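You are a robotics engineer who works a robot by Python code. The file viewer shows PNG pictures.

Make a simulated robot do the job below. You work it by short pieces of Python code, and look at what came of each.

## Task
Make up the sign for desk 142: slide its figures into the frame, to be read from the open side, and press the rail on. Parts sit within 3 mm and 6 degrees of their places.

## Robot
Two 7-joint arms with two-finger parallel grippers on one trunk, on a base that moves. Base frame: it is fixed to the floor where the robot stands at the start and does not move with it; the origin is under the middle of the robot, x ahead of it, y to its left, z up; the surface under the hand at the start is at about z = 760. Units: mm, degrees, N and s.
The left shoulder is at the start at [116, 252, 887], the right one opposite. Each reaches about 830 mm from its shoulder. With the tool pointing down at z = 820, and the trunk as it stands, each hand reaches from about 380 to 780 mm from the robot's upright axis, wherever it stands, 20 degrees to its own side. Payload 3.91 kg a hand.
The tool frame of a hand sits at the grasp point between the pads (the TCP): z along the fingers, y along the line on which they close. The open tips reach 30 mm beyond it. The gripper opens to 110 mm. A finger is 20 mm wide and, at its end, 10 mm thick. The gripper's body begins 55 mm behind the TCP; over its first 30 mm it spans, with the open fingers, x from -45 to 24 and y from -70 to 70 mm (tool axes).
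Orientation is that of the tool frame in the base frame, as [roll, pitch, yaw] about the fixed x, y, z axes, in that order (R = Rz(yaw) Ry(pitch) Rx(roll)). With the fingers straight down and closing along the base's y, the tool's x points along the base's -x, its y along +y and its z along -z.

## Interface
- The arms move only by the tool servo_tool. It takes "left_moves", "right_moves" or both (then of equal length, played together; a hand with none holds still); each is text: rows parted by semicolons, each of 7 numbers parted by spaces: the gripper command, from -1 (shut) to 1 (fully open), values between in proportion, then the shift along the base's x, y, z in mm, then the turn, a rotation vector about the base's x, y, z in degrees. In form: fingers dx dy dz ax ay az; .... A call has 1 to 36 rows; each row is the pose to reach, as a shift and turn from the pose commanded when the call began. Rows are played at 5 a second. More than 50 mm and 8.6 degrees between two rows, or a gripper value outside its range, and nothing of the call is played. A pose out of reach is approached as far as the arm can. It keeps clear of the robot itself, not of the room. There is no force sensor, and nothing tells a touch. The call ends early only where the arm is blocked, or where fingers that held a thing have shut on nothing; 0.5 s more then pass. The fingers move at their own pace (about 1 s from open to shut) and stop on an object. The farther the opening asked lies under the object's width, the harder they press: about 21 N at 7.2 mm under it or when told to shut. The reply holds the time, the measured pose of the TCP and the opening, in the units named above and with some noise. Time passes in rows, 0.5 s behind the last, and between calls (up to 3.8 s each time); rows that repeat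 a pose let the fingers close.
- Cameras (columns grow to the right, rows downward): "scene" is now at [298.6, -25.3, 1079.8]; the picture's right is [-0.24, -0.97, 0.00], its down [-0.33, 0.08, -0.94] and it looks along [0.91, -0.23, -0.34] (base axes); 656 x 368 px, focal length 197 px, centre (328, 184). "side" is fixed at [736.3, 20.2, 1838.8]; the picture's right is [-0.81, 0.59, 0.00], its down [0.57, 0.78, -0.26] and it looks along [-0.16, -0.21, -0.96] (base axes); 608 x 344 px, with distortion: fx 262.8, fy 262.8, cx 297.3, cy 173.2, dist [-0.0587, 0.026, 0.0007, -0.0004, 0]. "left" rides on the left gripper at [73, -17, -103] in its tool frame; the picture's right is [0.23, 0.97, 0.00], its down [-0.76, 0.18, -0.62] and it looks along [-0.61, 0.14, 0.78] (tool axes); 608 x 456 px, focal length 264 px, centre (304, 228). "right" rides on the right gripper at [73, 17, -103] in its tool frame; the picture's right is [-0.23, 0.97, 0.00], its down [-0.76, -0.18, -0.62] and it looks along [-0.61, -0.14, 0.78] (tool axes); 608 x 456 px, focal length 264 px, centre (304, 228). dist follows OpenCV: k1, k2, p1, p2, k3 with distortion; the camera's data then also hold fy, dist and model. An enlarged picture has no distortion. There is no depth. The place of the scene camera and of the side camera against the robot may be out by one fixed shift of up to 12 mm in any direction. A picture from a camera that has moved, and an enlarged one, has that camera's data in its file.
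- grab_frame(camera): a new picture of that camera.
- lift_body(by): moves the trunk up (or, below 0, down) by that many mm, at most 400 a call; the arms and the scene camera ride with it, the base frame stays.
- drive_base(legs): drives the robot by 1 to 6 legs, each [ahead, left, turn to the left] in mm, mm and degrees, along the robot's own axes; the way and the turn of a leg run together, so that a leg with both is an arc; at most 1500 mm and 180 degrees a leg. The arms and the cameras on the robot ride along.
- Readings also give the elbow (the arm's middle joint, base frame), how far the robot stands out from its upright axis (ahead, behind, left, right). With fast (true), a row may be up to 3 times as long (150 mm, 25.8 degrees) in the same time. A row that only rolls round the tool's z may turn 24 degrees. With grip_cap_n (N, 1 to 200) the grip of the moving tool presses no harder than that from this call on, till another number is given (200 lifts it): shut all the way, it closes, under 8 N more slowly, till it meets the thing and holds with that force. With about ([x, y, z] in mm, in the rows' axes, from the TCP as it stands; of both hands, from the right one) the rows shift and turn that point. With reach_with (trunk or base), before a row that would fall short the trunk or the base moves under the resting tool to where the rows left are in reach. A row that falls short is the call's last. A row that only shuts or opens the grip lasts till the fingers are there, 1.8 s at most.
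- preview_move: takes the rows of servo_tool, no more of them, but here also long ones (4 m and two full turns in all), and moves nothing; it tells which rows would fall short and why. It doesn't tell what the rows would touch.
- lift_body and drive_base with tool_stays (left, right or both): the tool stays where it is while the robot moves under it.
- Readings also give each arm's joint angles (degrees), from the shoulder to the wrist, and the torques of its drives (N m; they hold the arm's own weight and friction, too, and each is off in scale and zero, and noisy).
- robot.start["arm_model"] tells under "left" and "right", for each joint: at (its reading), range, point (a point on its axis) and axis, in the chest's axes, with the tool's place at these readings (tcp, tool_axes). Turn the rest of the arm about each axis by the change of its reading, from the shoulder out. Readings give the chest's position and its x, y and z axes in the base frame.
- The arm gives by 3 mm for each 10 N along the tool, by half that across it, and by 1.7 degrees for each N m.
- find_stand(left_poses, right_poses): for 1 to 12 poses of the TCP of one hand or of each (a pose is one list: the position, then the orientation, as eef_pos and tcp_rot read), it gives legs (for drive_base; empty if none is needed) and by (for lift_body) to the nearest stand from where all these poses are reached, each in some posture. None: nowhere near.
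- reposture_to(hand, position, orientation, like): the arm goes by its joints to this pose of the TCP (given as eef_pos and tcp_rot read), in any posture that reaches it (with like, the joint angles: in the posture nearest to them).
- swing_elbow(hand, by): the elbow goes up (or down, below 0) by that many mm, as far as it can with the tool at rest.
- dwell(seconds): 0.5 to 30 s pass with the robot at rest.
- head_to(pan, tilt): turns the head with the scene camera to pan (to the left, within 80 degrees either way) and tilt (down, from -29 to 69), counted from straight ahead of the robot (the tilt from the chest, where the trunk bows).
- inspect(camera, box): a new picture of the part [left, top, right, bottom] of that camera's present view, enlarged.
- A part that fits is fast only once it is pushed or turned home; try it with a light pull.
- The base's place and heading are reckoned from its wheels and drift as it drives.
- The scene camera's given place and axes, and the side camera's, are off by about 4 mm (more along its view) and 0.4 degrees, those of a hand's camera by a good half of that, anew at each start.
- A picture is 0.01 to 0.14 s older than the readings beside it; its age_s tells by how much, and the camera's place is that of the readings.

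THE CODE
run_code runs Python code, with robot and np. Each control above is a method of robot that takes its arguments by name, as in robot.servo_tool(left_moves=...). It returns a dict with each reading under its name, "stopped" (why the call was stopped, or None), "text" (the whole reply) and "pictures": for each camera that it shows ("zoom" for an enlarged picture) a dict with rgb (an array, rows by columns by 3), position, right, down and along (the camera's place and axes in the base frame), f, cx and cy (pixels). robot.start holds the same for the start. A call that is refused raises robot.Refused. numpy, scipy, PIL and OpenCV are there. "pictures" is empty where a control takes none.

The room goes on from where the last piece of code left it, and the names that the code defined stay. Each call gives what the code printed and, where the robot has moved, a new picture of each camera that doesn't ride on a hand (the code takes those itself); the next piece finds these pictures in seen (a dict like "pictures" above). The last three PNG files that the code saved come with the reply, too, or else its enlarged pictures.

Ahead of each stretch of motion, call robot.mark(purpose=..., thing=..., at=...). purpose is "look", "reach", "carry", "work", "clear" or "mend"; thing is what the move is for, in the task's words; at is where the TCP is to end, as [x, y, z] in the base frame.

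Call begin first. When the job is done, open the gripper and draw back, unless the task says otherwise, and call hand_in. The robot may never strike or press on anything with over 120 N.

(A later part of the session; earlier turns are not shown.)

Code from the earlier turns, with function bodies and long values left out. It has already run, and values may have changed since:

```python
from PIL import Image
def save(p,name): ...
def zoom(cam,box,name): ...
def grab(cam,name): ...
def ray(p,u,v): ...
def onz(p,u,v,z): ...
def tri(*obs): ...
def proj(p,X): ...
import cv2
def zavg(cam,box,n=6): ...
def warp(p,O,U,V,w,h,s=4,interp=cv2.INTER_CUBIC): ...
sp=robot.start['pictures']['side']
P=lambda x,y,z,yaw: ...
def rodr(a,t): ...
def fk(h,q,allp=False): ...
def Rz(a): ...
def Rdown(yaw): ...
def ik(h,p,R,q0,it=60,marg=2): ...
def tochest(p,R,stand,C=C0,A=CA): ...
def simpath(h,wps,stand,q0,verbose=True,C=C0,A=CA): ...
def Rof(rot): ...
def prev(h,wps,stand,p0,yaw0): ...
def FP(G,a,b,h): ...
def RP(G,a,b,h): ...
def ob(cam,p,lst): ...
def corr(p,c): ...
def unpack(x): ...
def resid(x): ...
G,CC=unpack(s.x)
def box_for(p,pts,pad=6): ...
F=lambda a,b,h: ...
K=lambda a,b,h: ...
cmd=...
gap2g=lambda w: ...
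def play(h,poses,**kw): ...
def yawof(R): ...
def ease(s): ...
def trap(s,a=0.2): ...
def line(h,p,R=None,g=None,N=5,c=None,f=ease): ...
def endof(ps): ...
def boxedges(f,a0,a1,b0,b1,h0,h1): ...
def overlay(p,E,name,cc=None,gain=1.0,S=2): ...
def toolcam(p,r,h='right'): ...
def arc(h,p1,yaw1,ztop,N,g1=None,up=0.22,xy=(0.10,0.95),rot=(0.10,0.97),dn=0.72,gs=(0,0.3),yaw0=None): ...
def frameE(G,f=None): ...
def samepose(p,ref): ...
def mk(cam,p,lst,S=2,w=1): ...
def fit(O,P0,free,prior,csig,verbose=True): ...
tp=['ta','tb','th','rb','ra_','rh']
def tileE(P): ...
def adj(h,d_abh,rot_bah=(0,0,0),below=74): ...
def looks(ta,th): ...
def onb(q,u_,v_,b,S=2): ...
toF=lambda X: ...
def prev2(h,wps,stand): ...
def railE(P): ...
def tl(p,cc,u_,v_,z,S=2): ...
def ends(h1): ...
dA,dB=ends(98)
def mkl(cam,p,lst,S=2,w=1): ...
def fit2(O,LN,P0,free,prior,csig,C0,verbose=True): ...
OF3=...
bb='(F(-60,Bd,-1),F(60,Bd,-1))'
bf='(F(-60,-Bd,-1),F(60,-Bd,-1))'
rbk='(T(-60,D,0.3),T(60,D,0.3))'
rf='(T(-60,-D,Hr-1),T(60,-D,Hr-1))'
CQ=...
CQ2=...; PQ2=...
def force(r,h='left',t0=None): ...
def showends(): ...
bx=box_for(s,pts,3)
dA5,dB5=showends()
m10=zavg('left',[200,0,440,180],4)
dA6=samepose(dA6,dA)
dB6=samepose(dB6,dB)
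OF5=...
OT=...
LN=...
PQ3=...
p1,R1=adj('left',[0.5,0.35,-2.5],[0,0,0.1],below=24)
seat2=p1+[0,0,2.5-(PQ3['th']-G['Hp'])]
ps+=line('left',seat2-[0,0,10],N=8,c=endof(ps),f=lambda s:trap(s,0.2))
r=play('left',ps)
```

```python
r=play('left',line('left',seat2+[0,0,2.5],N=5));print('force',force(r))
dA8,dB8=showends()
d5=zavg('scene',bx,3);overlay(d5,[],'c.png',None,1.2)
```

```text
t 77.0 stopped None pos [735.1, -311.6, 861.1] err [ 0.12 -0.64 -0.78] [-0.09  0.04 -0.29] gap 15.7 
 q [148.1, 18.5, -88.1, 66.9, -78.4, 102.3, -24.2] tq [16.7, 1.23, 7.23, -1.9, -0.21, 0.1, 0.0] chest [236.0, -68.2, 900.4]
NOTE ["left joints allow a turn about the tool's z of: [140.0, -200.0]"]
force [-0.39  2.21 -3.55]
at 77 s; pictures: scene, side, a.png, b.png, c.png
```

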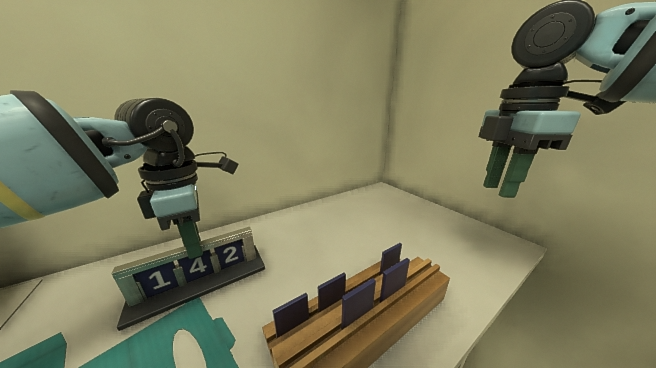

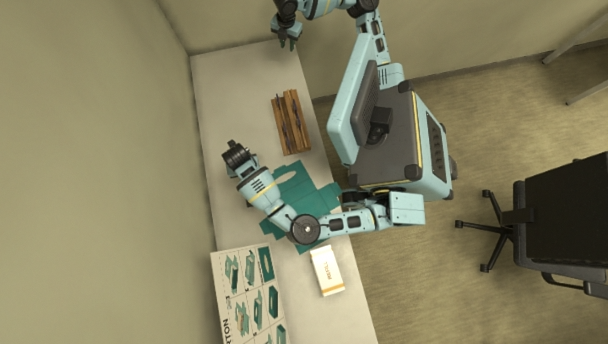

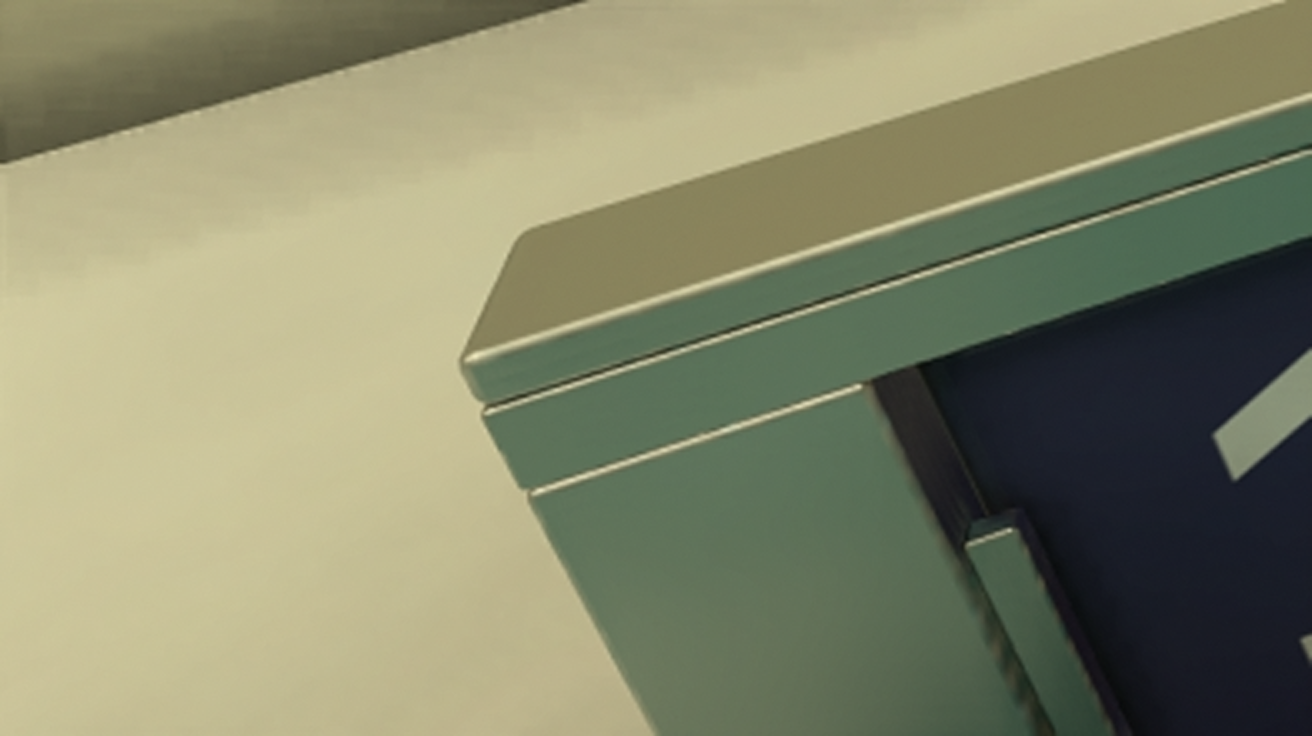

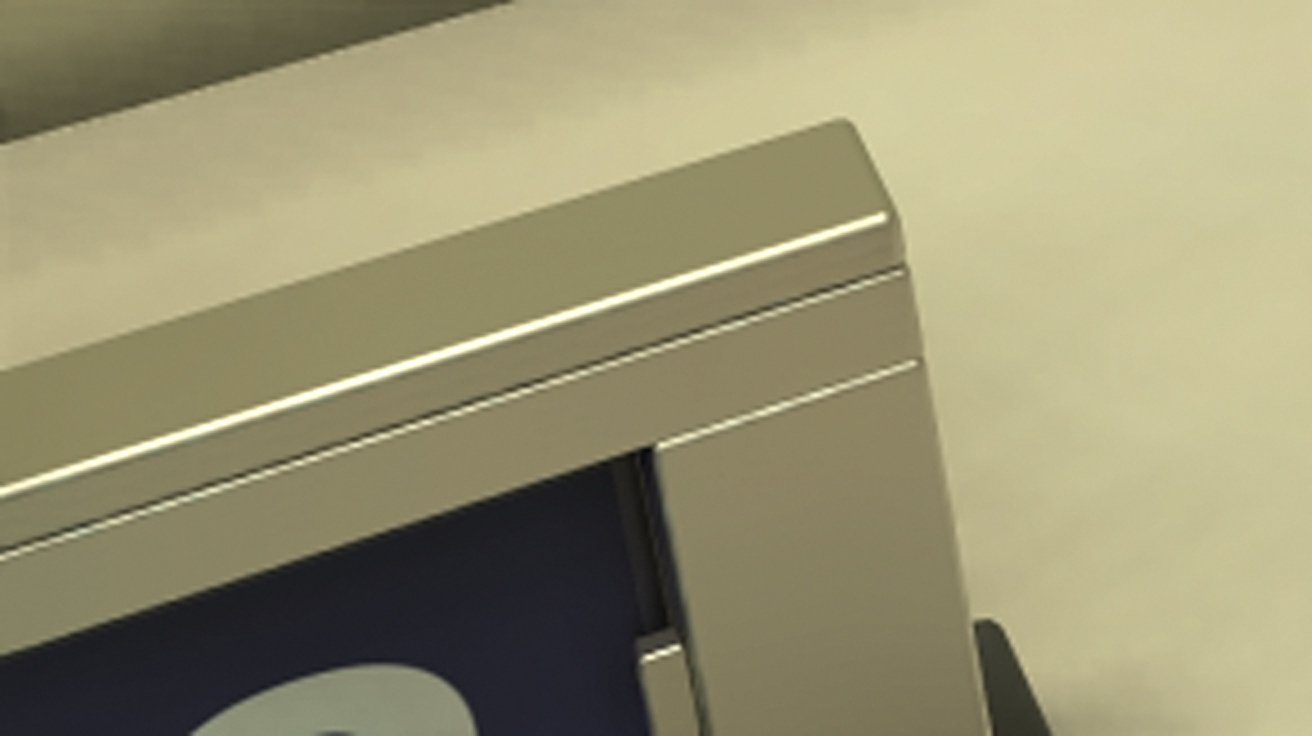

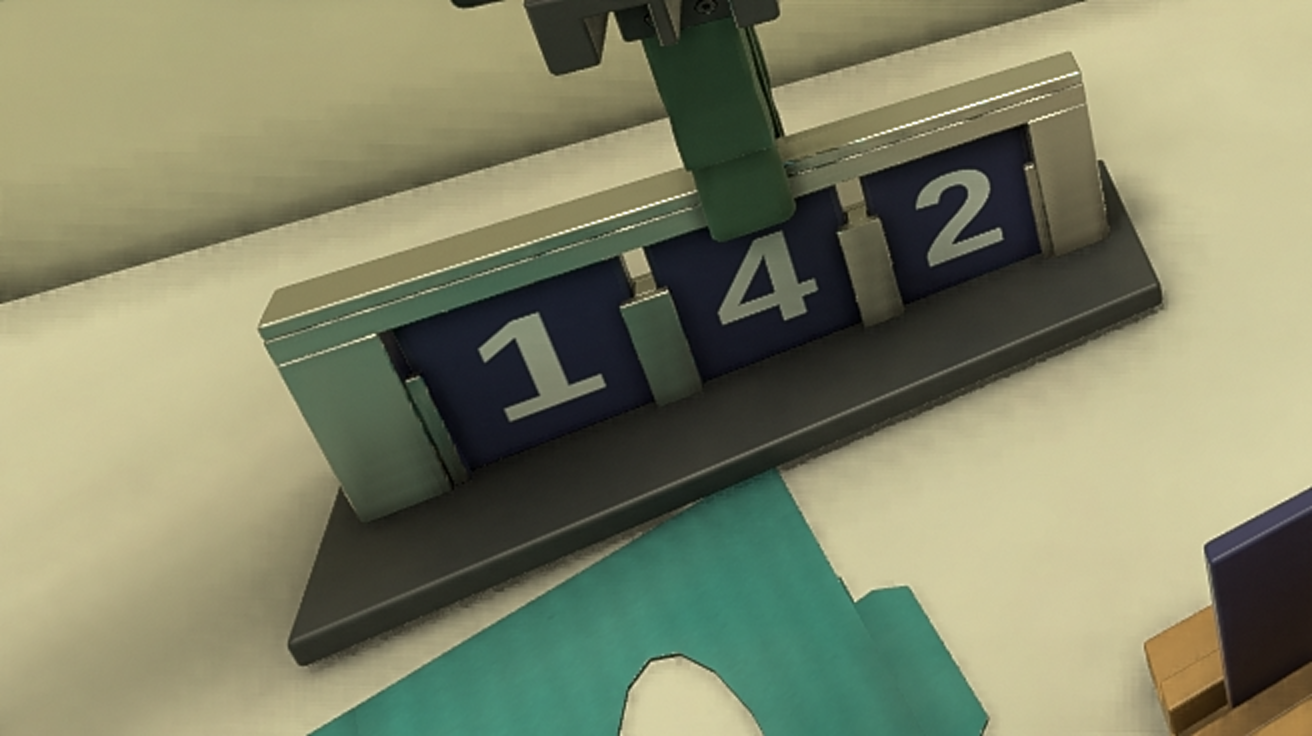

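```python
c=cmd['left'];back=c['p']+[-45,60,100]
robot.mark(purpose='clear',thing='rail',at=[float(v) for v in back])
ps=[(c['p'],c['R'],gap2g(45))]
N=8
for s in np.arange(1,N+1)/N:
    p=c['p']+(back-c['p'])*ease((s-0.35)/0.65);p[2]=c['p'][2]+100*ease(s)
    ps.append((p,c['R'],gap2g(45+65*ease(s))))
r=play('left',ps)
dA9,dB9=showends()
Image.fromarray(np.clip(np.hstack([dA9['rgb'],dB9['rgb']])*1.2,0,255).astype(np.uint8)).save('a.png')
d6=zavg('scene',bx,3);overlay(d6,[],'b.png',None,1.2)
now=robot.grab_frame(camera='side')['pictures']['side']['rgb']
both=np.hstack([np.asarray(sp['rgb'])[70:344,195:375],np.asarray(now)[70:344,195:375]]).astype(np.uint8)
Image.fromarray(cv2.resize(both,None,fx=3,fy=3,interpolation=cv2.INTER_CUBIC)).save('c.png')
```

```text
t 79.7 stopped None pos [689.2, -249.4, 961.8] err [-0.78  1.56 -0.08] [-0.13 -0.05 -0.29] gap 109.8 
 q [158.4, 24.5, -83.6, 77.2, -69.2, 111.4, -16.1] tq [13.3, 1.46, 5.65, -1.75, 0.01, 0.2, 0.03] chest [235.8, -68.2, 900.3]
NOTE ["left joints allow a turn about the tool's z of: [150.0, -190.0]"]
at 80 s; pictures: scene, side, a.png, b.png, c.png
```

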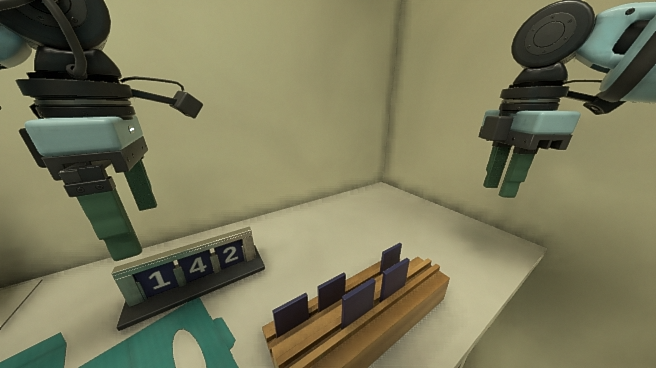

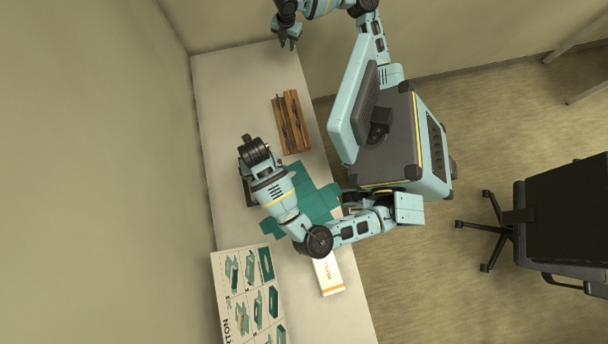

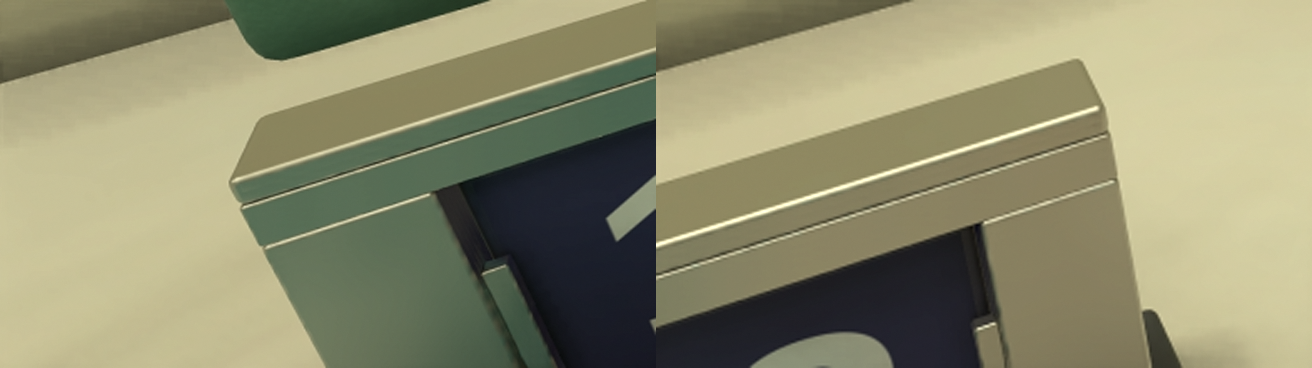

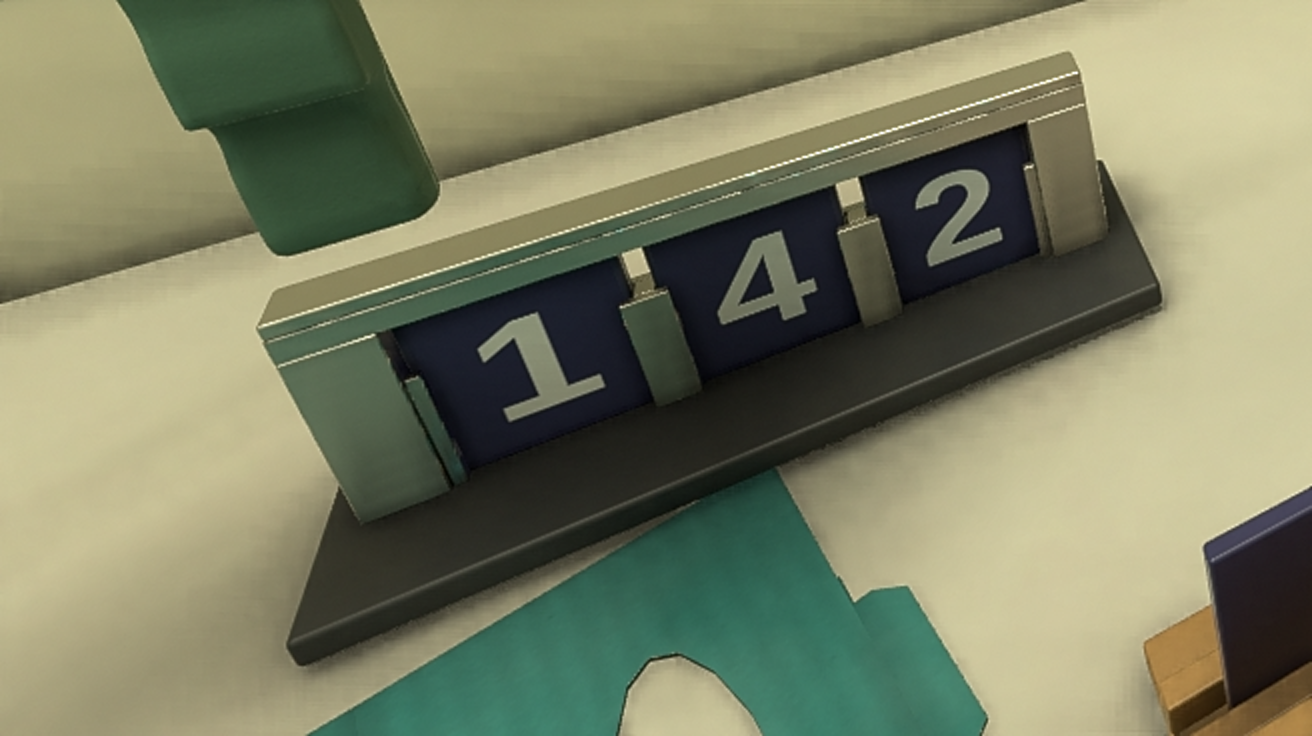

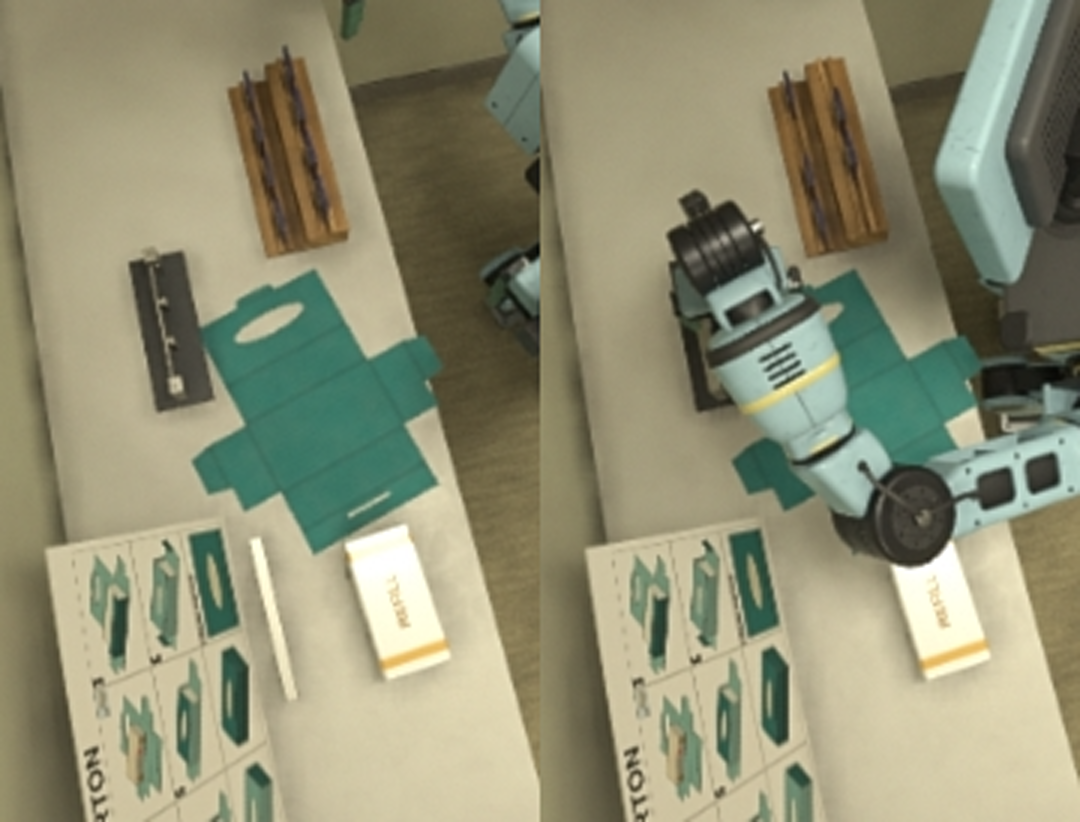

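Request:
hand_in()

```text
Handed in.
```

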